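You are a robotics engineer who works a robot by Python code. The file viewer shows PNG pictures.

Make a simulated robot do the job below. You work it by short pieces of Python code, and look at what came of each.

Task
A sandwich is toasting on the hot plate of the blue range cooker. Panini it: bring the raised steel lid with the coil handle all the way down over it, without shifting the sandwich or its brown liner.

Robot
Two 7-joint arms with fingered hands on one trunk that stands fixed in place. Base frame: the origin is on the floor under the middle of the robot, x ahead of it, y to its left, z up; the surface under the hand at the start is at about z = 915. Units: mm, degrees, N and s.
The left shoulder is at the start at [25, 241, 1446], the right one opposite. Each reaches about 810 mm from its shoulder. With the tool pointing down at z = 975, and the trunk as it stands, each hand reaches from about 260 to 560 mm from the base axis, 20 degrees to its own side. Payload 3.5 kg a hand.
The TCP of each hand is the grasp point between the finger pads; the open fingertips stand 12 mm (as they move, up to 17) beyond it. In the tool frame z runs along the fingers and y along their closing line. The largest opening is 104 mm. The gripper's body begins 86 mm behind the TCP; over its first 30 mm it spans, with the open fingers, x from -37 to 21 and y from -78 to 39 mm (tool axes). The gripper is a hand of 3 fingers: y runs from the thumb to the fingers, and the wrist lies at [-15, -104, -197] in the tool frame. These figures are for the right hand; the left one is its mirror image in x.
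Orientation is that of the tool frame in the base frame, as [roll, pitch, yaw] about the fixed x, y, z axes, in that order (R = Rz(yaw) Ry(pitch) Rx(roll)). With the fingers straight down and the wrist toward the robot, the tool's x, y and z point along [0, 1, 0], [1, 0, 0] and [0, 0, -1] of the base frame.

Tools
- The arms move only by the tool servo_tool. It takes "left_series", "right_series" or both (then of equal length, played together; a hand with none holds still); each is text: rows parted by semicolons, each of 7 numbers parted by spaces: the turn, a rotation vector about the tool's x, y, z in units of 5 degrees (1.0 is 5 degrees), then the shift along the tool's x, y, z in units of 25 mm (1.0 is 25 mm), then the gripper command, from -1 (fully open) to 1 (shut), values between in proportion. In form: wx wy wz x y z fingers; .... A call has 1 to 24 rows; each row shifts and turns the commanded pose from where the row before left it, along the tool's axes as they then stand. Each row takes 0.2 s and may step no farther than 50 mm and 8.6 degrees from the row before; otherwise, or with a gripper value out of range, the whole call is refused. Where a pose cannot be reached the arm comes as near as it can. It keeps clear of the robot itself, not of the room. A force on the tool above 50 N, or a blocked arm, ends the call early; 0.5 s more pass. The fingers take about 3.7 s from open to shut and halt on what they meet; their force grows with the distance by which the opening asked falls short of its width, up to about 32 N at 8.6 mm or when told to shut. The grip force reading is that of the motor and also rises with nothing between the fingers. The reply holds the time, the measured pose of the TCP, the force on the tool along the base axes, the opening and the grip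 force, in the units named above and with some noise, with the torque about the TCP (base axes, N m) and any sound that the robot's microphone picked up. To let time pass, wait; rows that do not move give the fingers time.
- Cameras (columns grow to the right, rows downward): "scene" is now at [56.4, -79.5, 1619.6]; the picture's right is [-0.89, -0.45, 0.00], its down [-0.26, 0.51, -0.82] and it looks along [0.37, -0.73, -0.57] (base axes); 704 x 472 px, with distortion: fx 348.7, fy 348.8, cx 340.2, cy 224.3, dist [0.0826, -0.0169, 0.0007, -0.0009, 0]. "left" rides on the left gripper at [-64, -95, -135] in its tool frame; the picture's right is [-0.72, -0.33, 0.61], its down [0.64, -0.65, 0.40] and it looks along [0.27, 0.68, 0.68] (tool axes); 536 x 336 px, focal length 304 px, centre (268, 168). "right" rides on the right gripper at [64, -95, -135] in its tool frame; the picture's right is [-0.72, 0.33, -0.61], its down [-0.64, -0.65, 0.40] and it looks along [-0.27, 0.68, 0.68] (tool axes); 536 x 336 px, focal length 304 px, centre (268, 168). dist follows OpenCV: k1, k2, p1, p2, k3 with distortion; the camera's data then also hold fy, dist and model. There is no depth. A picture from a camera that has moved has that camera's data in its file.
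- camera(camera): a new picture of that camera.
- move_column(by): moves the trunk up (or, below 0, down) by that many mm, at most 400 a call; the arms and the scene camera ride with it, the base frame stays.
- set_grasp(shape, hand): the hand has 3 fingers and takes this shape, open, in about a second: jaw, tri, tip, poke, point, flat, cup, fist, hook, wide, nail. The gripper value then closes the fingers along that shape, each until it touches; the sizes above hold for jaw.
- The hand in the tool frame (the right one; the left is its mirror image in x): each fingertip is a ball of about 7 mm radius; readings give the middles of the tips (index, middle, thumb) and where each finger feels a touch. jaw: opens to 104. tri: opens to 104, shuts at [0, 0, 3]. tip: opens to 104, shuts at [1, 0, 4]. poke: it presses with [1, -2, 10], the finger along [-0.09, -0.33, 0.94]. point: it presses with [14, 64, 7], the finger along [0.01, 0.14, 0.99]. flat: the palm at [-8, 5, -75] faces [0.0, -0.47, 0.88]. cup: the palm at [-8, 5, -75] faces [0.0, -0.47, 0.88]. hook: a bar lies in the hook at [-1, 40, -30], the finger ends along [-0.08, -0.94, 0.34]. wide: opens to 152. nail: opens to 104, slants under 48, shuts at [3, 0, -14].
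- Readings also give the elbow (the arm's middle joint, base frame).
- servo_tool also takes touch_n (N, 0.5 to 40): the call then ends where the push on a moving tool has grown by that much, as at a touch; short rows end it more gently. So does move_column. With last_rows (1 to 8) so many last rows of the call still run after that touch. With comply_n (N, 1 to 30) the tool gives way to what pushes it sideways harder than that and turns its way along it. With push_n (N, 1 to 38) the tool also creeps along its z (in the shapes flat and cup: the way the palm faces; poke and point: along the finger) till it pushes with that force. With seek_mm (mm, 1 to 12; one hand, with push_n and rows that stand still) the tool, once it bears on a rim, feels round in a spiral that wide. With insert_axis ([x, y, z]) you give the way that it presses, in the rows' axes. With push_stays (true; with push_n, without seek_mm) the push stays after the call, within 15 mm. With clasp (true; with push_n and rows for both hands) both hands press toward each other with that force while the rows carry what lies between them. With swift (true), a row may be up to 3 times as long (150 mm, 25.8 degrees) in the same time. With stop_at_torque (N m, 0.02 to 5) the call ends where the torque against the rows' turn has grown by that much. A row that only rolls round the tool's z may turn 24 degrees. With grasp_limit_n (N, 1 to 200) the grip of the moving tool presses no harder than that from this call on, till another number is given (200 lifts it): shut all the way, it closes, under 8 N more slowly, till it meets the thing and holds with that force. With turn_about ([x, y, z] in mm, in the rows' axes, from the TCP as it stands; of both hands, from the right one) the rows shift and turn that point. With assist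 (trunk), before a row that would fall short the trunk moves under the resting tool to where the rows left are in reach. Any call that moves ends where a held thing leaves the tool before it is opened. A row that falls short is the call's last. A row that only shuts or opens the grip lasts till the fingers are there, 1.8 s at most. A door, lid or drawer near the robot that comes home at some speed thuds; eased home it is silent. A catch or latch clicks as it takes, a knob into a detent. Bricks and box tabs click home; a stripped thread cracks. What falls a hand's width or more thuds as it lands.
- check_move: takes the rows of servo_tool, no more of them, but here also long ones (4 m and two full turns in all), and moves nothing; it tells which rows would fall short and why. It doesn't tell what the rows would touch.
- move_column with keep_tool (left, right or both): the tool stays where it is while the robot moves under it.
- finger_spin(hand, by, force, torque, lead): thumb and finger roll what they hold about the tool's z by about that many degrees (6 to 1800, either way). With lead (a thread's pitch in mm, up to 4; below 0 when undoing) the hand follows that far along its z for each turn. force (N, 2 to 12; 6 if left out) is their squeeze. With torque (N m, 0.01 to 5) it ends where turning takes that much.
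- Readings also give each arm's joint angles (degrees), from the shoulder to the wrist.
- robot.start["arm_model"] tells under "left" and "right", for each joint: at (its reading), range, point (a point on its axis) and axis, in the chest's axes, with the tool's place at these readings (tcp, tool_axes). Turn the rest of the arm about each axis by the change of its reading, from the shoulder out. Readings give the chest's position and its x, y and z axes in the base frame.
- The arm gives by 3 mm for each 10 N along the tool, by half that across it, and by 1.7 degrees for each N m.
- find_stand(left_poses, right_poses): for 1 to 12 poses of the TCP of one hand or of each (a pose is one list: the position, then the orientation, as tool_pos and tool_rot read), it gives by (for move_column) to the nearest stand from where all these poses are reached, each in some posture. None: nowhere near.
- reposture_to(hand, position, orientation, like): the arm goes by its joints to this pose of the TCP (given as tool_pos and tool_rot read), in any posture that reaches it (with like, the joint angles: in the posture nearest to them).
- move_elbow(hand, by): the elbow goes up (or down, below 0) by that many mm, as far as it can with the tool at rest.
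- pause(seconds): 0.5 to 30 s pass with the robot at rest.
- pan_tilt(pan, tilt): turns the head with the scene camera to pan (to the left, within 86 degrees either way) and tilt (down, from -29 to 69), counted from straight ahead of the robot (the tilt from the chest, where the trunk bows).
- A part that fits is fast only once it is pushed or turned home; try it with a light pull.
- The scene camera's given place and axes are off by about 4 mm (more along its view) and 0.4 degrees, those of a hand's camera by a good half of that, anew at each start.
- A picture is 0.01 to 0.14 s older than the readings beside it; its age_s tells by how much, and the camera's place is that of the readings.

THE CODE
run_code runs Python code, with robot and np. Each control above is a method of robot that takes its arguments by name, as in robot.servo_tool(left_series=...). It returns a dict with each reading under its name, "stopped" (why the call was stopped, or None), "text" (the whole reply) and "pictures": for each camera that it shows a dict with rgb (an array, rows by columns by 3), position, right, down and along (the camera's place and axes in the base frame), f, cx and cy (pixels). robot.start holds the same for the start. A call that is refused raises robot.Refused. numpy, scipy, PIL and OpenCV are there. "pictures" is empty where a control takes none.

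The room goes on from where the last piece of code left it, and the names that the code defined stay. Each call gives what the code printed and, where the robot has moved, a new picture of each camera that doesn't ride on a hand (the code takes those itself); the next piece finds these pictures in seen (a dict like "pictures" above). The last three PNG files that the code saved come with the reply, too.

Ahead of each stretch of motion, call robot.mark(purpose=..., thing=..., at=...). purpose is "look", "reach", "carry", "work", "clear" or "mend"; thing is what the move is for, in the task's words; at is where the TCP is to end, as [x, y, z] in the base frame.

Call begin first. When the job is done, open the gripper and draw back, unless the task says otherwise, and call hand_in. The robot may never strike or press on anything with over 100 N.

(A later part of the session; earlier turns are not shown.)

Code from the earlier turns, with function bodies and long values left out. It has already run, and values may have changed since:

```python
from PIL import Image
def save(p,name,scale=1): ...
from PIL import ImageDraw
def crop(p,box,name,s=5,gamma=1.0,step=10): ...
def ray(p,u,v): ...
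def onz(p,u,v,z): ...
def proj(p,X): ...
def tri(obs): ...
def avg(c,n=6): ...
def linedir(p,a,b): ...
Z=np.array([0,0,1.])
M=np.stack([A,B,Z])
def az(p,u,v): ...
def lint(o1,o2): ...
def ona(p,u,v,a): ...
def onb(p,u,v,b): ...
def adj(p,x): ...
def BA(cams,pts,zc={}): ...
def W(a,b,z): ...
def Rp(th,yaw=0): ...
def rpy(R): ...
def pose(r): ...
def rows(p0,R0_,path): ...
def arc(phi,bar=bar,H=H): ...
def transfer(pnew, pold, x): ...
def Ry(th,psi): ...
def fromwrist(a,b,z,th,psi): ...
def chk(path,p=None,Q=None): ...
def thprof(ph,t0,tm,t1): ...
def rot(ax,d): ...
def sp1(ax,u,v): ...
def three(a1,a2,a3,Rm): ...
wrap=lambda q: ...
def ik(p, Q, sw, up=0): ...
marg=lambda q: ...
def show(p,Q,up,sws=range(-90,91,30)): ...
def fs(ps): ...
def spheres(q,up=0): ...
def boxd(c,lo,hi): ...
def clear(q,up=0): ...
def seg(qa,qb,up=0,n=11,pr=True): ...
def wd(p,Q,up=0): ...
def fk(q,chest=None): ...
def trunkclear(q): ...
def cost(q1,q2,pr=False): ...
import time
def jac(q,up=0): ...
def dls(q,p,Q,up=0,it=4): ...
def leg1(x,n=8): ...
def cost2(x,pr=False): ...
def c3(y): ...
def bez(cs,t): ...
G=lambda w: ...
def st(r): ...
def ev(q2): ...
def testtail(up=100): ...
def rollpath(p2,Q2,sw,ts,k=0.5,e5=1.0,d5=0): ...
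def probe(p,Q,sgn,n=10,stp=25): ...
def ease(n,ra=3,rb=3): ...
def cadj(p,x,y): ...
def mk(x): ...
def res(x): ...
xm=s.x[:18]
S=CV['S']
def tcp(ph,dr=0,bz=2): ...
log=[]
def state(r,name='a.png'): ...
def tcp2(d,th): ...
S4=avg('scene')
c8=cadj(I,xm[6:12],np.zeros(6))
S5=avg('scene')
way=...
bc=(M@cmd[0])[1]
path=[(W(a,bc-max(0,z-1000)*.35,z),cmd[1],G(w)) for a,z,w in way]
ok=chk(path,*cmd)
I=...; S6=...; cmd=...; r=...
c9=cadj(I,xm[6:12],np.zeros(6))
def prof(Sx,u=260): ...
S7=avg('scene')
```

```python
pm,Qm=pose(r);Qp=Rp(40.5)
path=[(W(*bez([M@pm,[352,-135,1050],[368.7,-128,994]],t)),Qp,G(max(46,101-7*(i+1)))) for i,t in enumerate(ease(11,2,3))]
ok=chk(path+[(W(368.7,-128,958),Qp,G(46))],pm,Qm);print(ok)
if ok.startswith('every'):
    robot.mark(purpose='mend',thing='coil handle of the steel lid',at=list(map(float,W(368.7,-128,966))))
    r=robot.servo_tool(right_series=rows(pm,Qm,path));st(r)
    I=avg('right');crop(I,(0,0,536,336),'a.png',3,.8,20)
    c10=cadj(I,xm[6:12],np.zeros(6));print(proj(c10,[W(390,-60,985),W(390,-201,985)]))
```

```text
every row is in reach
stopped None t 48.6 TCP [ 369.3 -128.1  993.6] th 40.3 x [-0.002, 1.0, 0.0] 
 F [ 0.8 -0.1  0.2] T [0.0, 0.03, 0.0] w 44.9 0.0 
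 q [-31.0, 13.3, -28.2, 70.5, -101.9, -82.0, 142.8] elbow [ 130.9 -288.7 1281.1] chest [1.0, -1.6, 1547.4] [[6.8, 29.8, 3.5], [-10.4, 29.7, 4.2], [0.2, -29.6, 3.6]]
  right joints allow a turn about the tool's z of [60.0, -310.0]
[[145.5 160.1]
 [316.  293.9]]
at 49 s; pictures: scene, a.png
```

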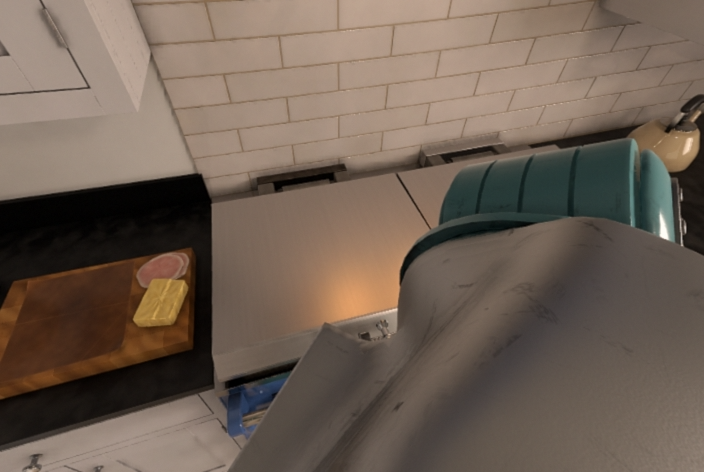

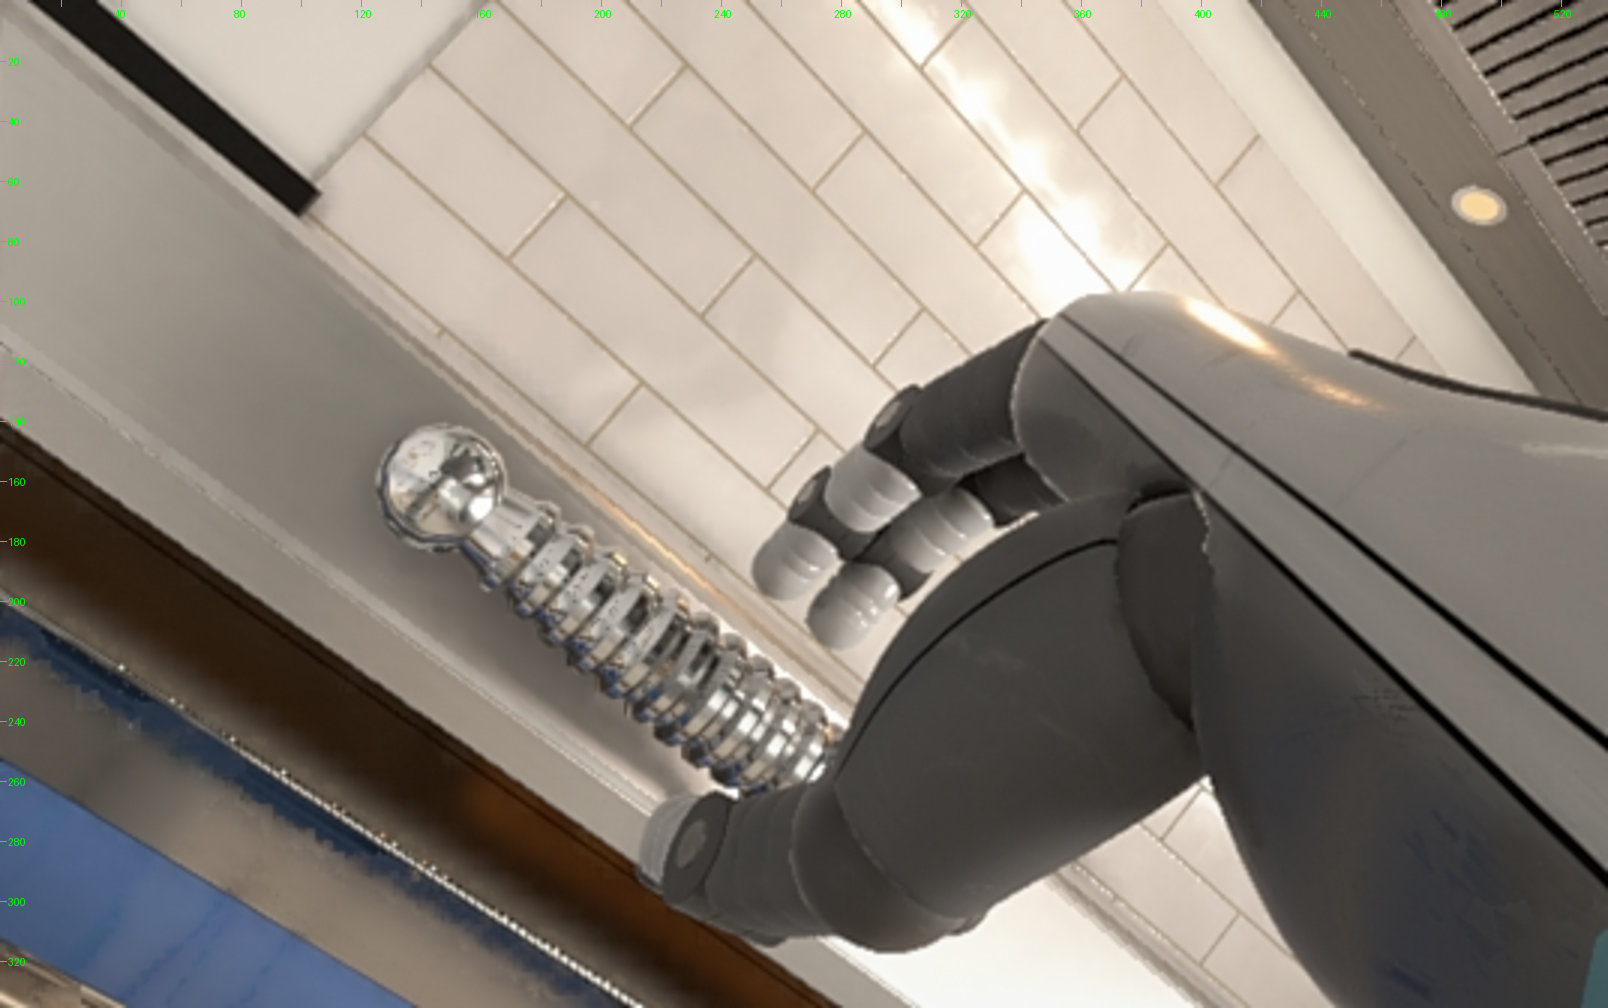

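```python
cmd=path[-1][:2]
path=[(cmd[0]-Z*d,Qp,G(46)) for d in [4,8,11,14,17,20,22,24,26,28,30,32,34,36]]
robot.mark(purpose='mend',thing='steel lid with the coil handle',at=list(map(float,W(368.7,-128,965))))
r=robot.servo_tool(right_series=rows(*cmd,path),touch_n=14);st(r)
I=avg('right');crop(I,(0,0,536,336),'a.png',3,.8,20)
c10=cadj(I,xm[6:12],np.zeros(6));print(proj(c10,[W(390,-60,969.3),W(390,-60,975)]))
S8=avg('scene');print(prof(S5));print(prof(S8))
```

```text
stopped stopped in row 14 (right hand): the force on the tool changed by as much as was asked; the commanded pose now lies on the row's line, as far along as the tool got t 52.1 TCP [ 369.8 -126.7  967.9] th 39.0 x [0.002, 1.0, 0.005] 
 F [ 1.8 -1.6  9.7] T [-0.04, -0.16, -0.02] w 45.5 0.0 
 q [-25.0, 10.2, -29.3, 56.8, -103.2, -84.6, 150.1] elbow [ 138.9 -254.6 1263. ] chest [0.7, -1.1, 1547.4] [[5.3, 29.9, 4.0], [-10.4, 29.7, 4.2], [0.5, -31.3, 2.4]]
  right_touch [[6.2, 24.3, 7.2], [-10.9, 26.0, 7.3], None]
  right joints allow a turn about the tool's z of [40.0, -100.0]
  stopped in row 14 (right hand) the force on the tool changed by as much as was asked; the commanded pose now lies on the row's line, as far along as the tool got
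[[157.5 151.8]
 [164.3 144.1]]
[88, 88, 89, 88, 81, 73, 62, 49, 21, 2, 4, 12, 18, 30, 44, 45, 48, 47, 48, 52]
[90, 91, 90, 84, 76, 64, 57, 30, 4, 0, 3, 13, 21, 32, 47, 48, 47, 47, 49, 56]
at 52 s; pictures: scene, a.png
```

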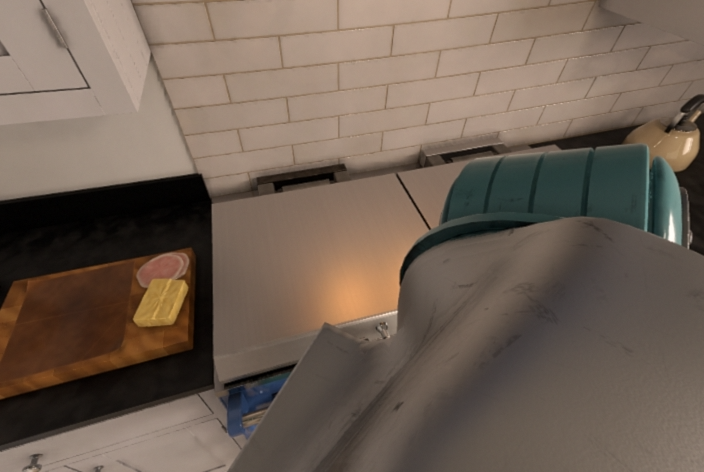

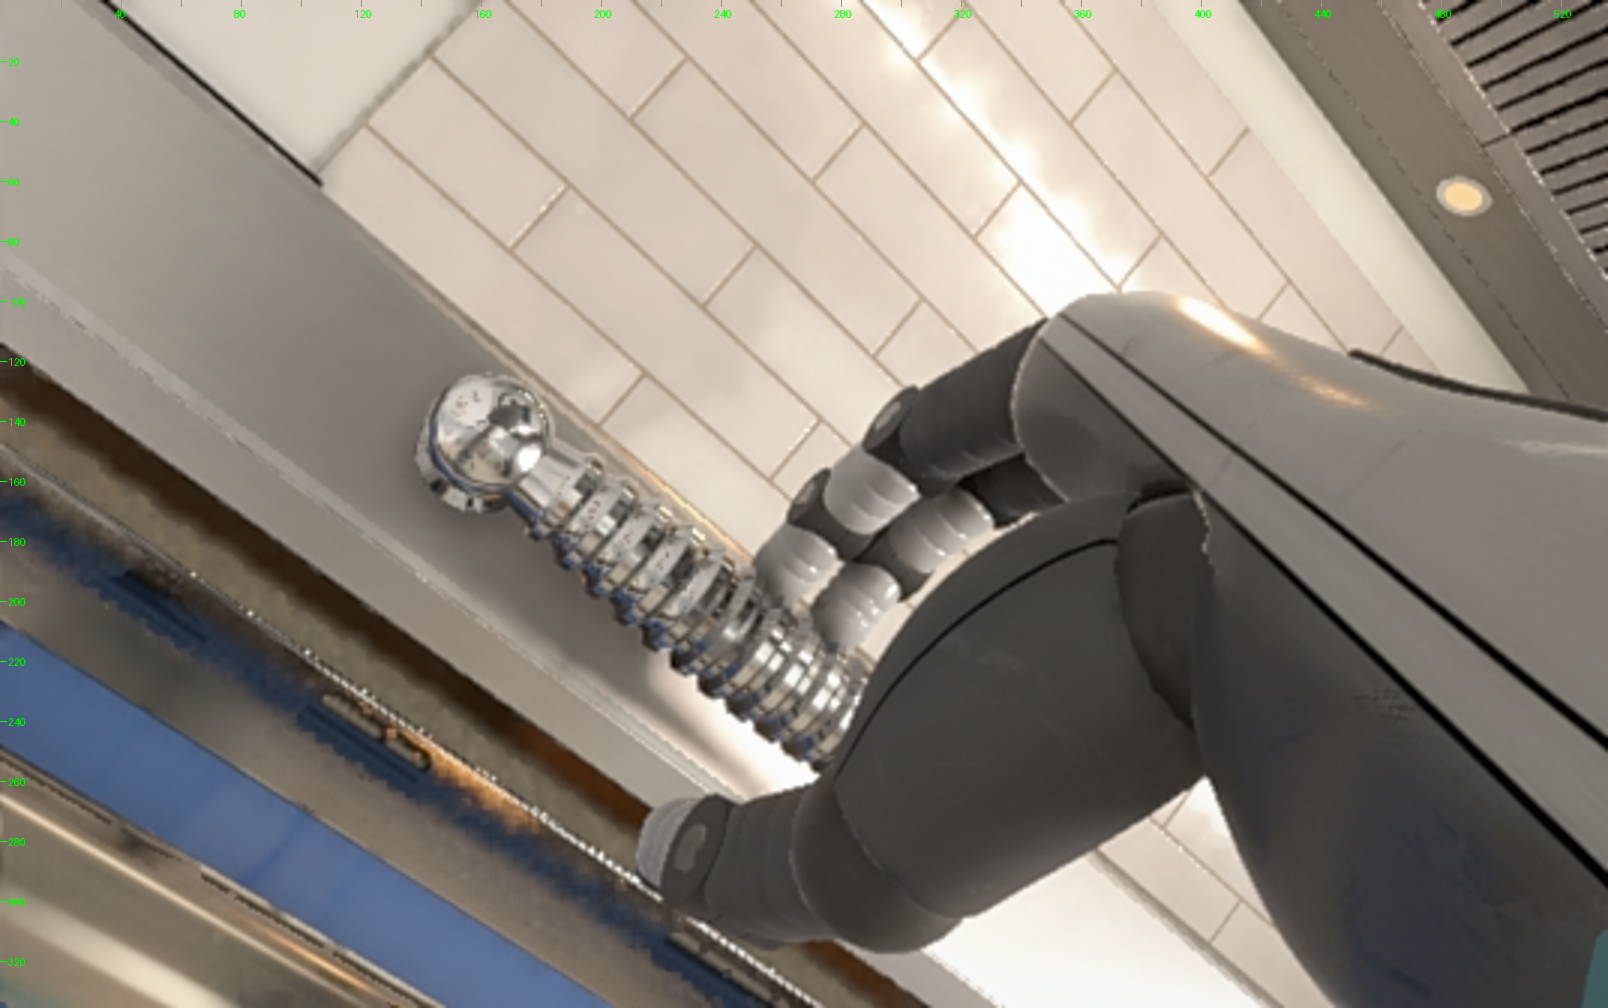

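```python
pm,Qm=pose(r)
path=[(pm-Z*d,Qp,G(46)) for d in [1.5,3,4.5,6,7.5,9,10.5,12,12,12,12,12]]
ok=chk(path,pm,Qp);print(ok)
print('rope and its mirror image in the lid',M@onz(S,280,232,1021),M@onz(S,280,220,1021))
if ok.startswith('every'):
    robot.mark(purpose='mend',thing='steel lid with the coil handle',at=list(map(float,pm-8*Z)))
    r=robot.servo_tool(right_series=rows(pm,Qp,path),touch_n=14);st(r)
    I=avg('right');crop(I,(0,80,380,336),'a.png',4,.5,20)
    c10=cadj(I,xm[6:12],np.zeros(6));print(proj(c10,[W(390,-60,965),W(390,-60,970)]))
    S8=avg('scene');print(prof(S5));print(prof(S8))
```

```text
every row is in reach
rope and its mirror image in the lid [ 912. -102. 1021.] [ 971.6 -112.8 1021. ]
stopped stopped in row 12 (right hand): the force on the tool changed by as much as was asked; the commanded pose now lies on the row's line, as far along as the tool got t 55.4 TCP [ 372.6 -128.2  965.7] th 37.4 x [0.002, 1.0, 0.002] 
 F [ 4.5 -1.6 12.4] T [0.01, -0.19, -0.02] w 43.9 0.2 
 q [-23.0, 9.4, -29.7, 52.4, -103.9, -86.3, 152.2] elbow [ 145.9 -248.3 1262.5] chest [-0.3, 0.2, 1547.6] [[6.0, 26.9, 4.1], [-11.2, 26.7, 3.6], [0.5, -31.3, 2.4]]
  left_mean force [-0.06, -0.1, 0.08]
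  right_mean force [-2.54, 0.0, 21.69]
  right_touch [[6.2, 22.7, 6.7], [-10.9, 23.9, 6.7], None]
  right joints allow a turn about the tool's z of [30.0, -110.0]
  stopped in row 12 (right hand) the force on the tool changed by as much as was asked; the commanded pose now lies on the row's line, as far along as the tool got
[[157.2 152.4]
 [163.3 145.6]]
[88, 88, 89, 88, 81, 73, 62, 49, 21, 2, 4, 12, 18, 30, 44, 45, 48, 47, 48, 52]
[89, 89, 89, 88, 82, 76, 64, 52, 23, 4, 9, 13, 17, 27, 38, 44, 48, 46, 47, 54]
at 55 s; pictures: scene, a.png
```

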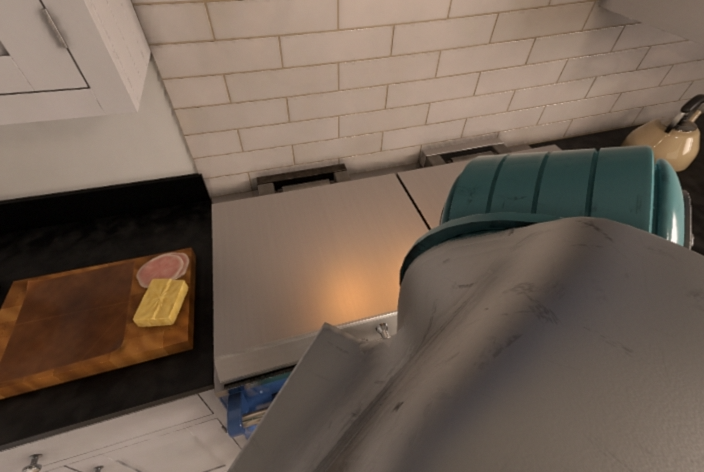

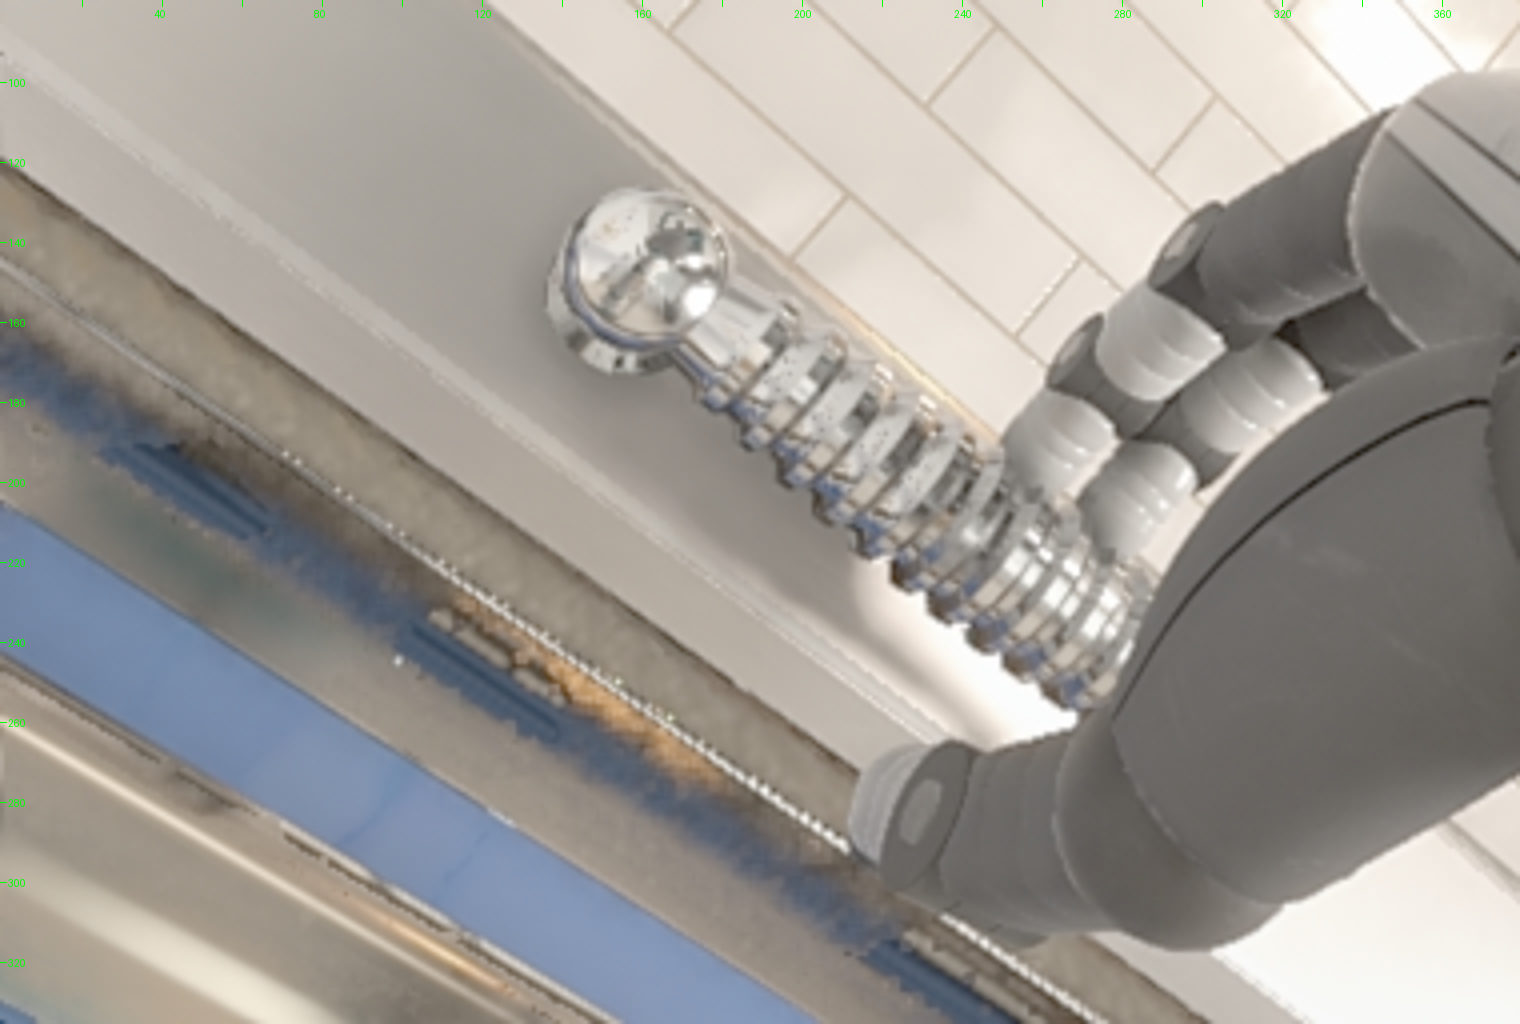

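```python
pc=W(369.8,-126.7,961)
path=[(pc+Z*1.8*i,Qp,G(46)) for i in range(1,15)]
c0=M@path[-1][0]
path+=[(W(*bez([c0,c0+[-8,0,55],[340,-160,1100]],t)),Qp,G(min(104,46+7*i))) for i,t in enumerate(ease(10,3,2))]
ok=chk(path,pc,Qp);print(ok)
if ok.startswith('every'):
    robot.mark(purpose='clear',thing='coil handle of the steel lid',at=list(map(float,path[-1][0])))
    r=robot.servo_tool(right_series=rows(pc,Qp,path));st(r)
    I=avg('right');crop(I,(0,0,536,336),'a.png',3,.8,20)
    S9=avg('scene');crop(S9,(190,150,450,420),'b.png',5,.7)
    for k in (S8,S6,S9): print(prof(k))
```

```text
every row is in reach
stopped None t 60.7 TCP [ 335.7 -160.  1099.2] th 38.6 x [-0.0, 1.0, 0.0] 
 F [-0.8  0.3  1.2] T [0.04, 0.01, 0.0] w 100.7 0.0 
 q [-50.0, 21.3, -28.0, 101.2, -103.1, -86.4, 130.9] elbow [ 111.7 -364.2 1343.3] chest [1.3, -0.8, 1546.5] [[7.1, 59.9, 1.7], [-10.2, 59.2, 4.1], [-0.1, -60.1, 0.6]]
  right joints allow a turn about the tool's z of [90.0, -220.0]
[89, 89, 89, 88, 82, 76, 64, 52, 23, 4, 9, 13, 17, 27, 38, 44, 48, 46, 47, 54]
[96, 91, 81, 71, 65, 41, 24, 15, 10, 6, 2, 1, 5, 23, 43, 48, 48, 47, 51, 60]
[95, 93, 83, 73, 67, 57, 24, 7, 5, 2, 0, 1, 5, 23, 42, 48, 48, 47, 51, 61]
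at 61 s; pictures: scene, a.png, b.png
```

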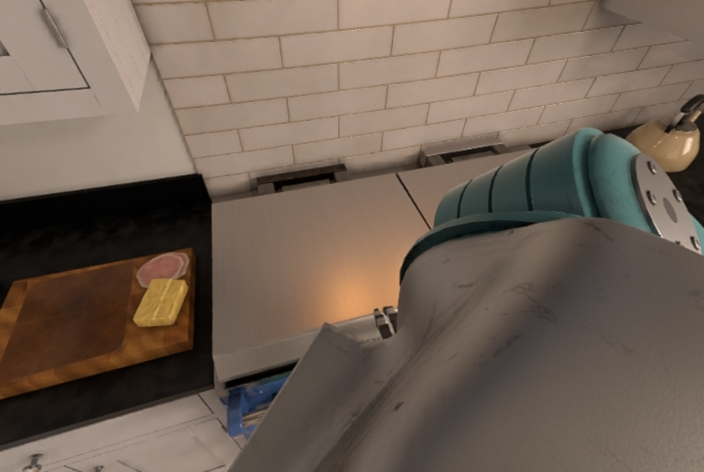

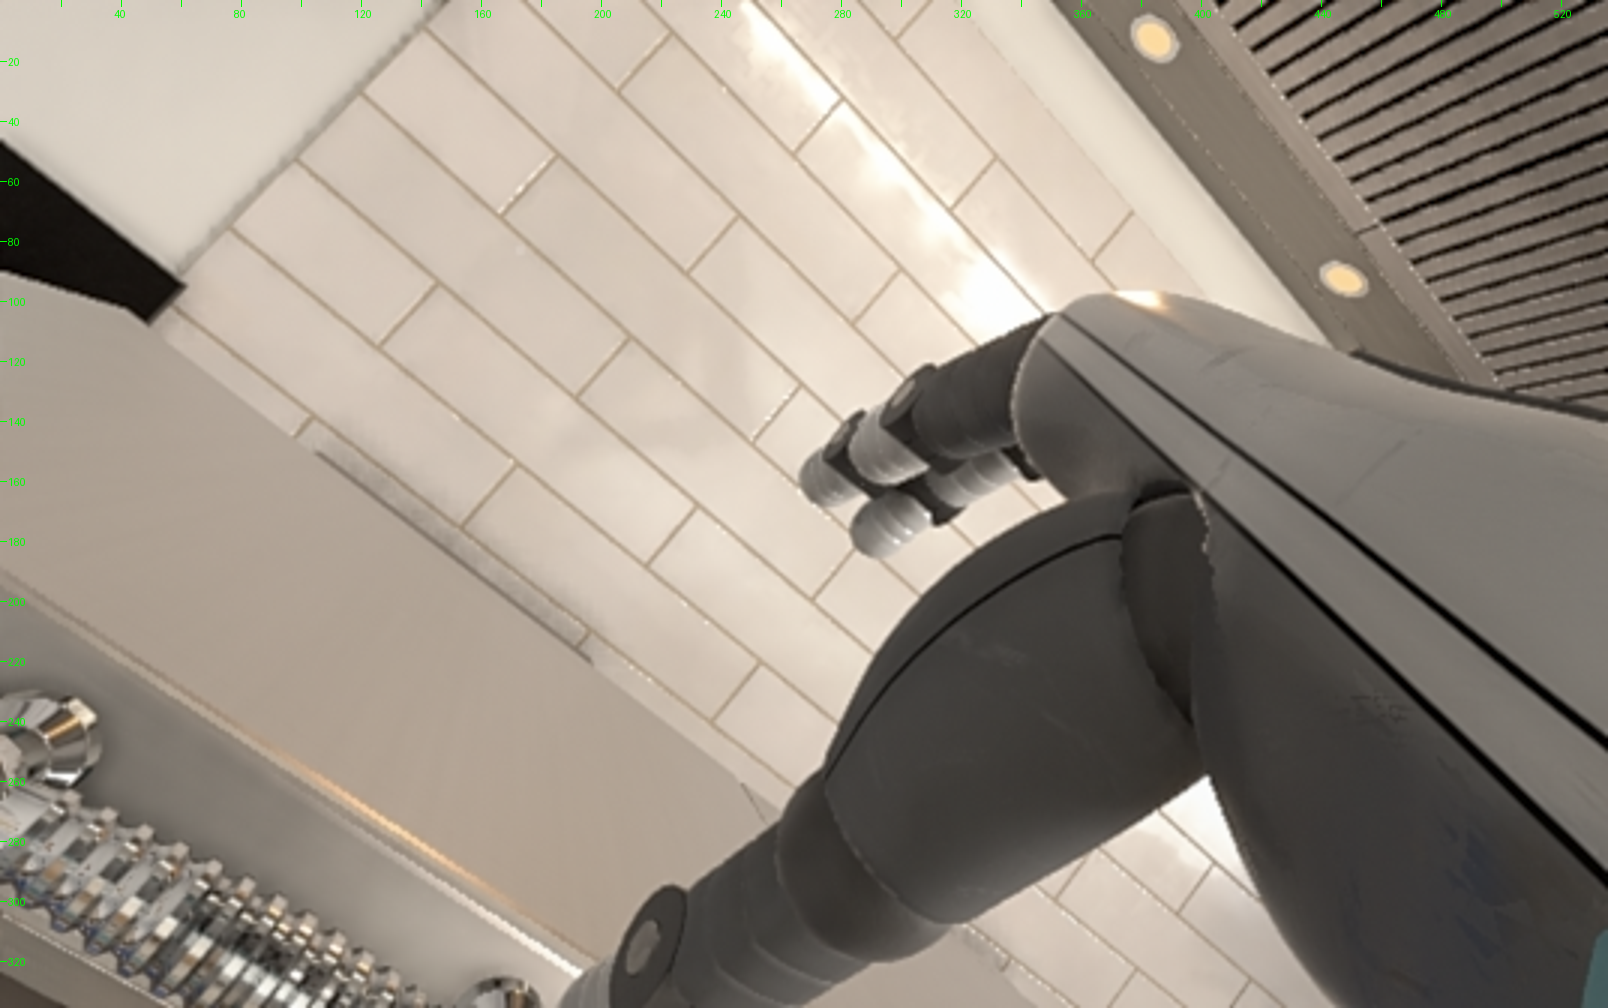

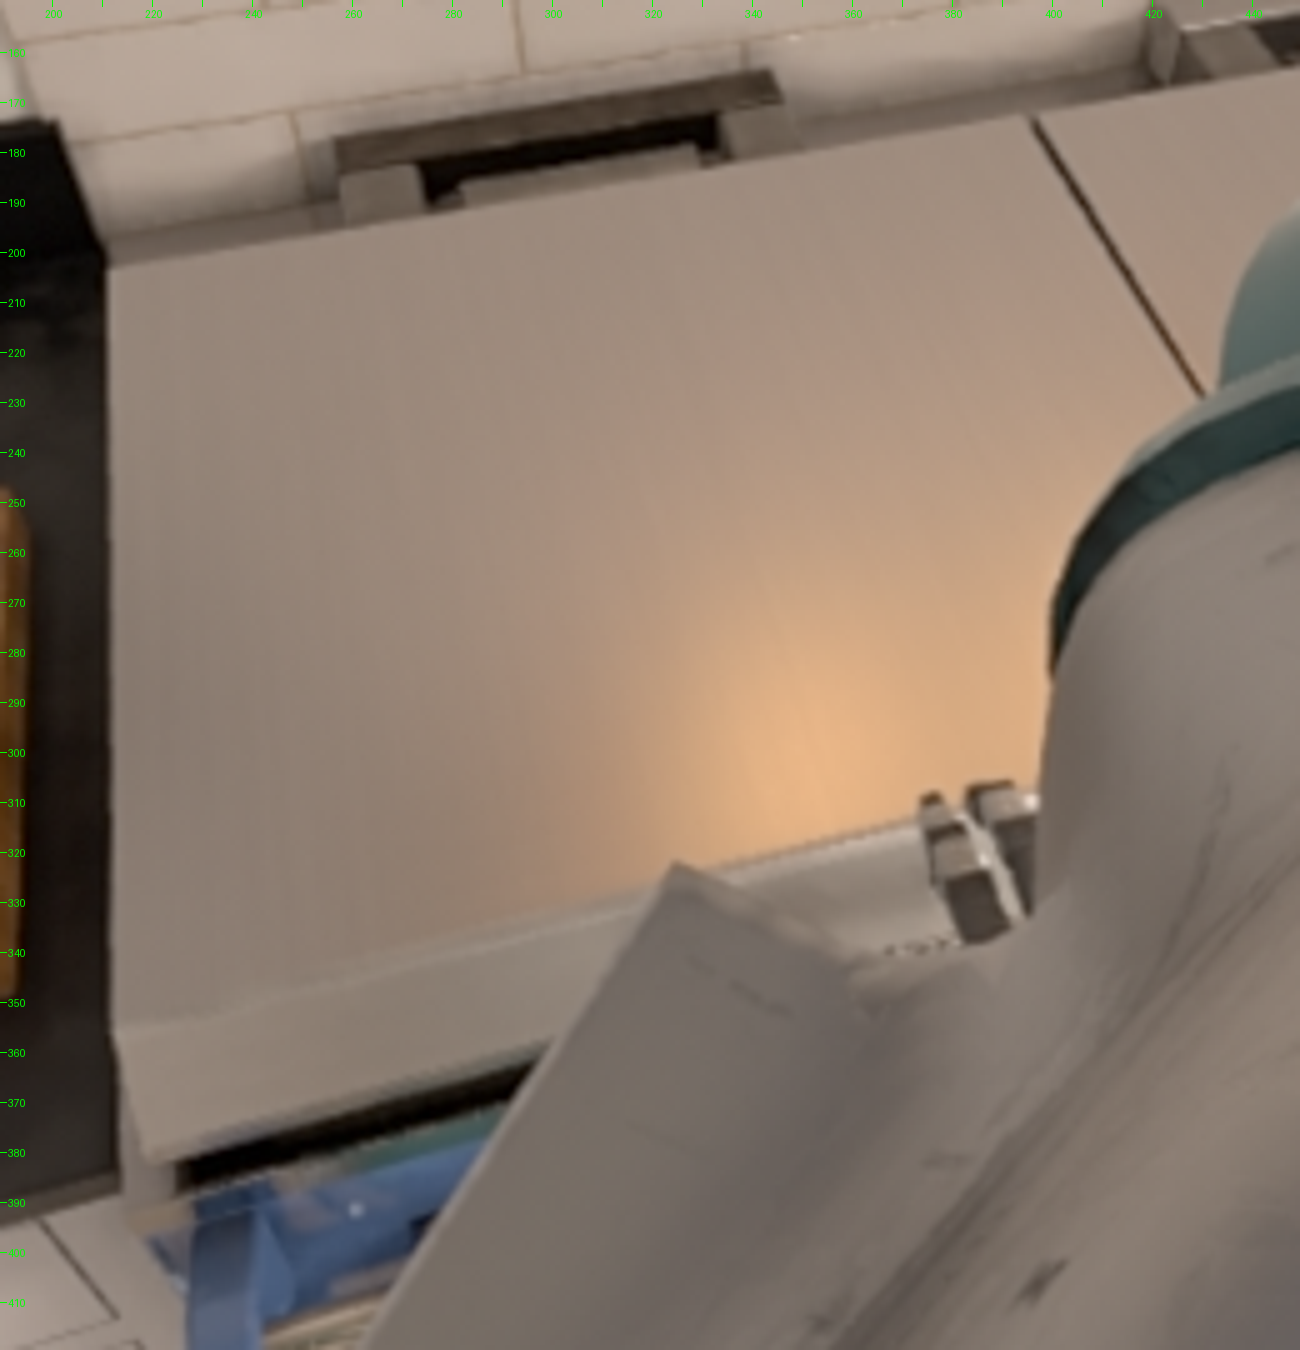

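```python
c11=cadj(I,xm[6:12],np.zeros(6));print('bar',ona(c11,68,312,390))
for i in (2,3):
    c=cadj(log[i][1],xm[6:12],np.zeros(6))
    im=Image.fromarray((255*(np.asarray(log[i][1]['rgb'])/255)**.45).astype('uint8')).resize((1608,1008),Image.BICUBIC);d=ImageDraw.Draw(im)
    for X in [onz(S,331.5,364.3,915),onz(S,313,309,915),onz(S,395,348,915),onz(S,339,302,932),onz(S,376,293,932)]:
        u,v=(proj(c,X)[0]+.5)*3;d.ellipse([u-5,v-5,u+5,v+5],outline=(0,255,0),width=2)
    im.crop((0,500,1100,1008)).save('chk%d.png'%i)
time.sleep(2.5);print(prof(avg('scene')))
```

```text
bar [ 390.  -117.8  981.9]
[95, 93, 83, 73, 67, 57, 24, 7, 5, 2, 0, 1, 5, 23, 42, 47, 47, 46, 51, 61]
at 61 s; pictures: chk2.png, chk3.png
```

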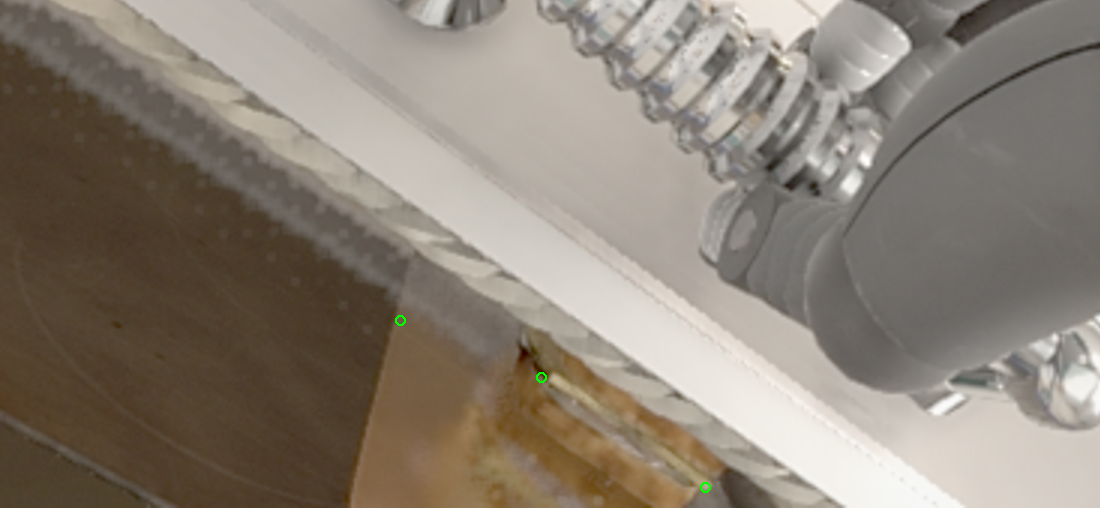

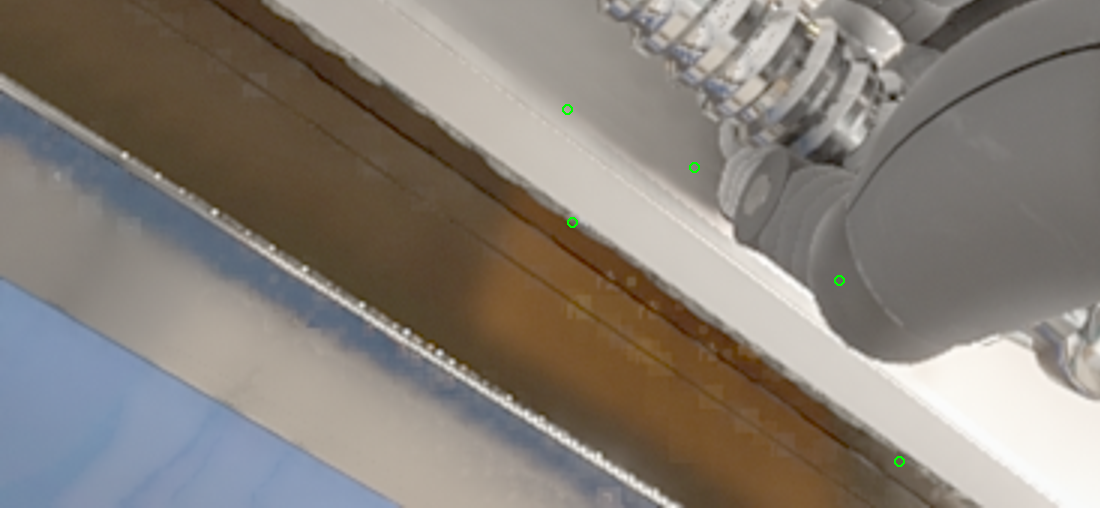

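Request:
hand_in()

```text
Handed in.
```

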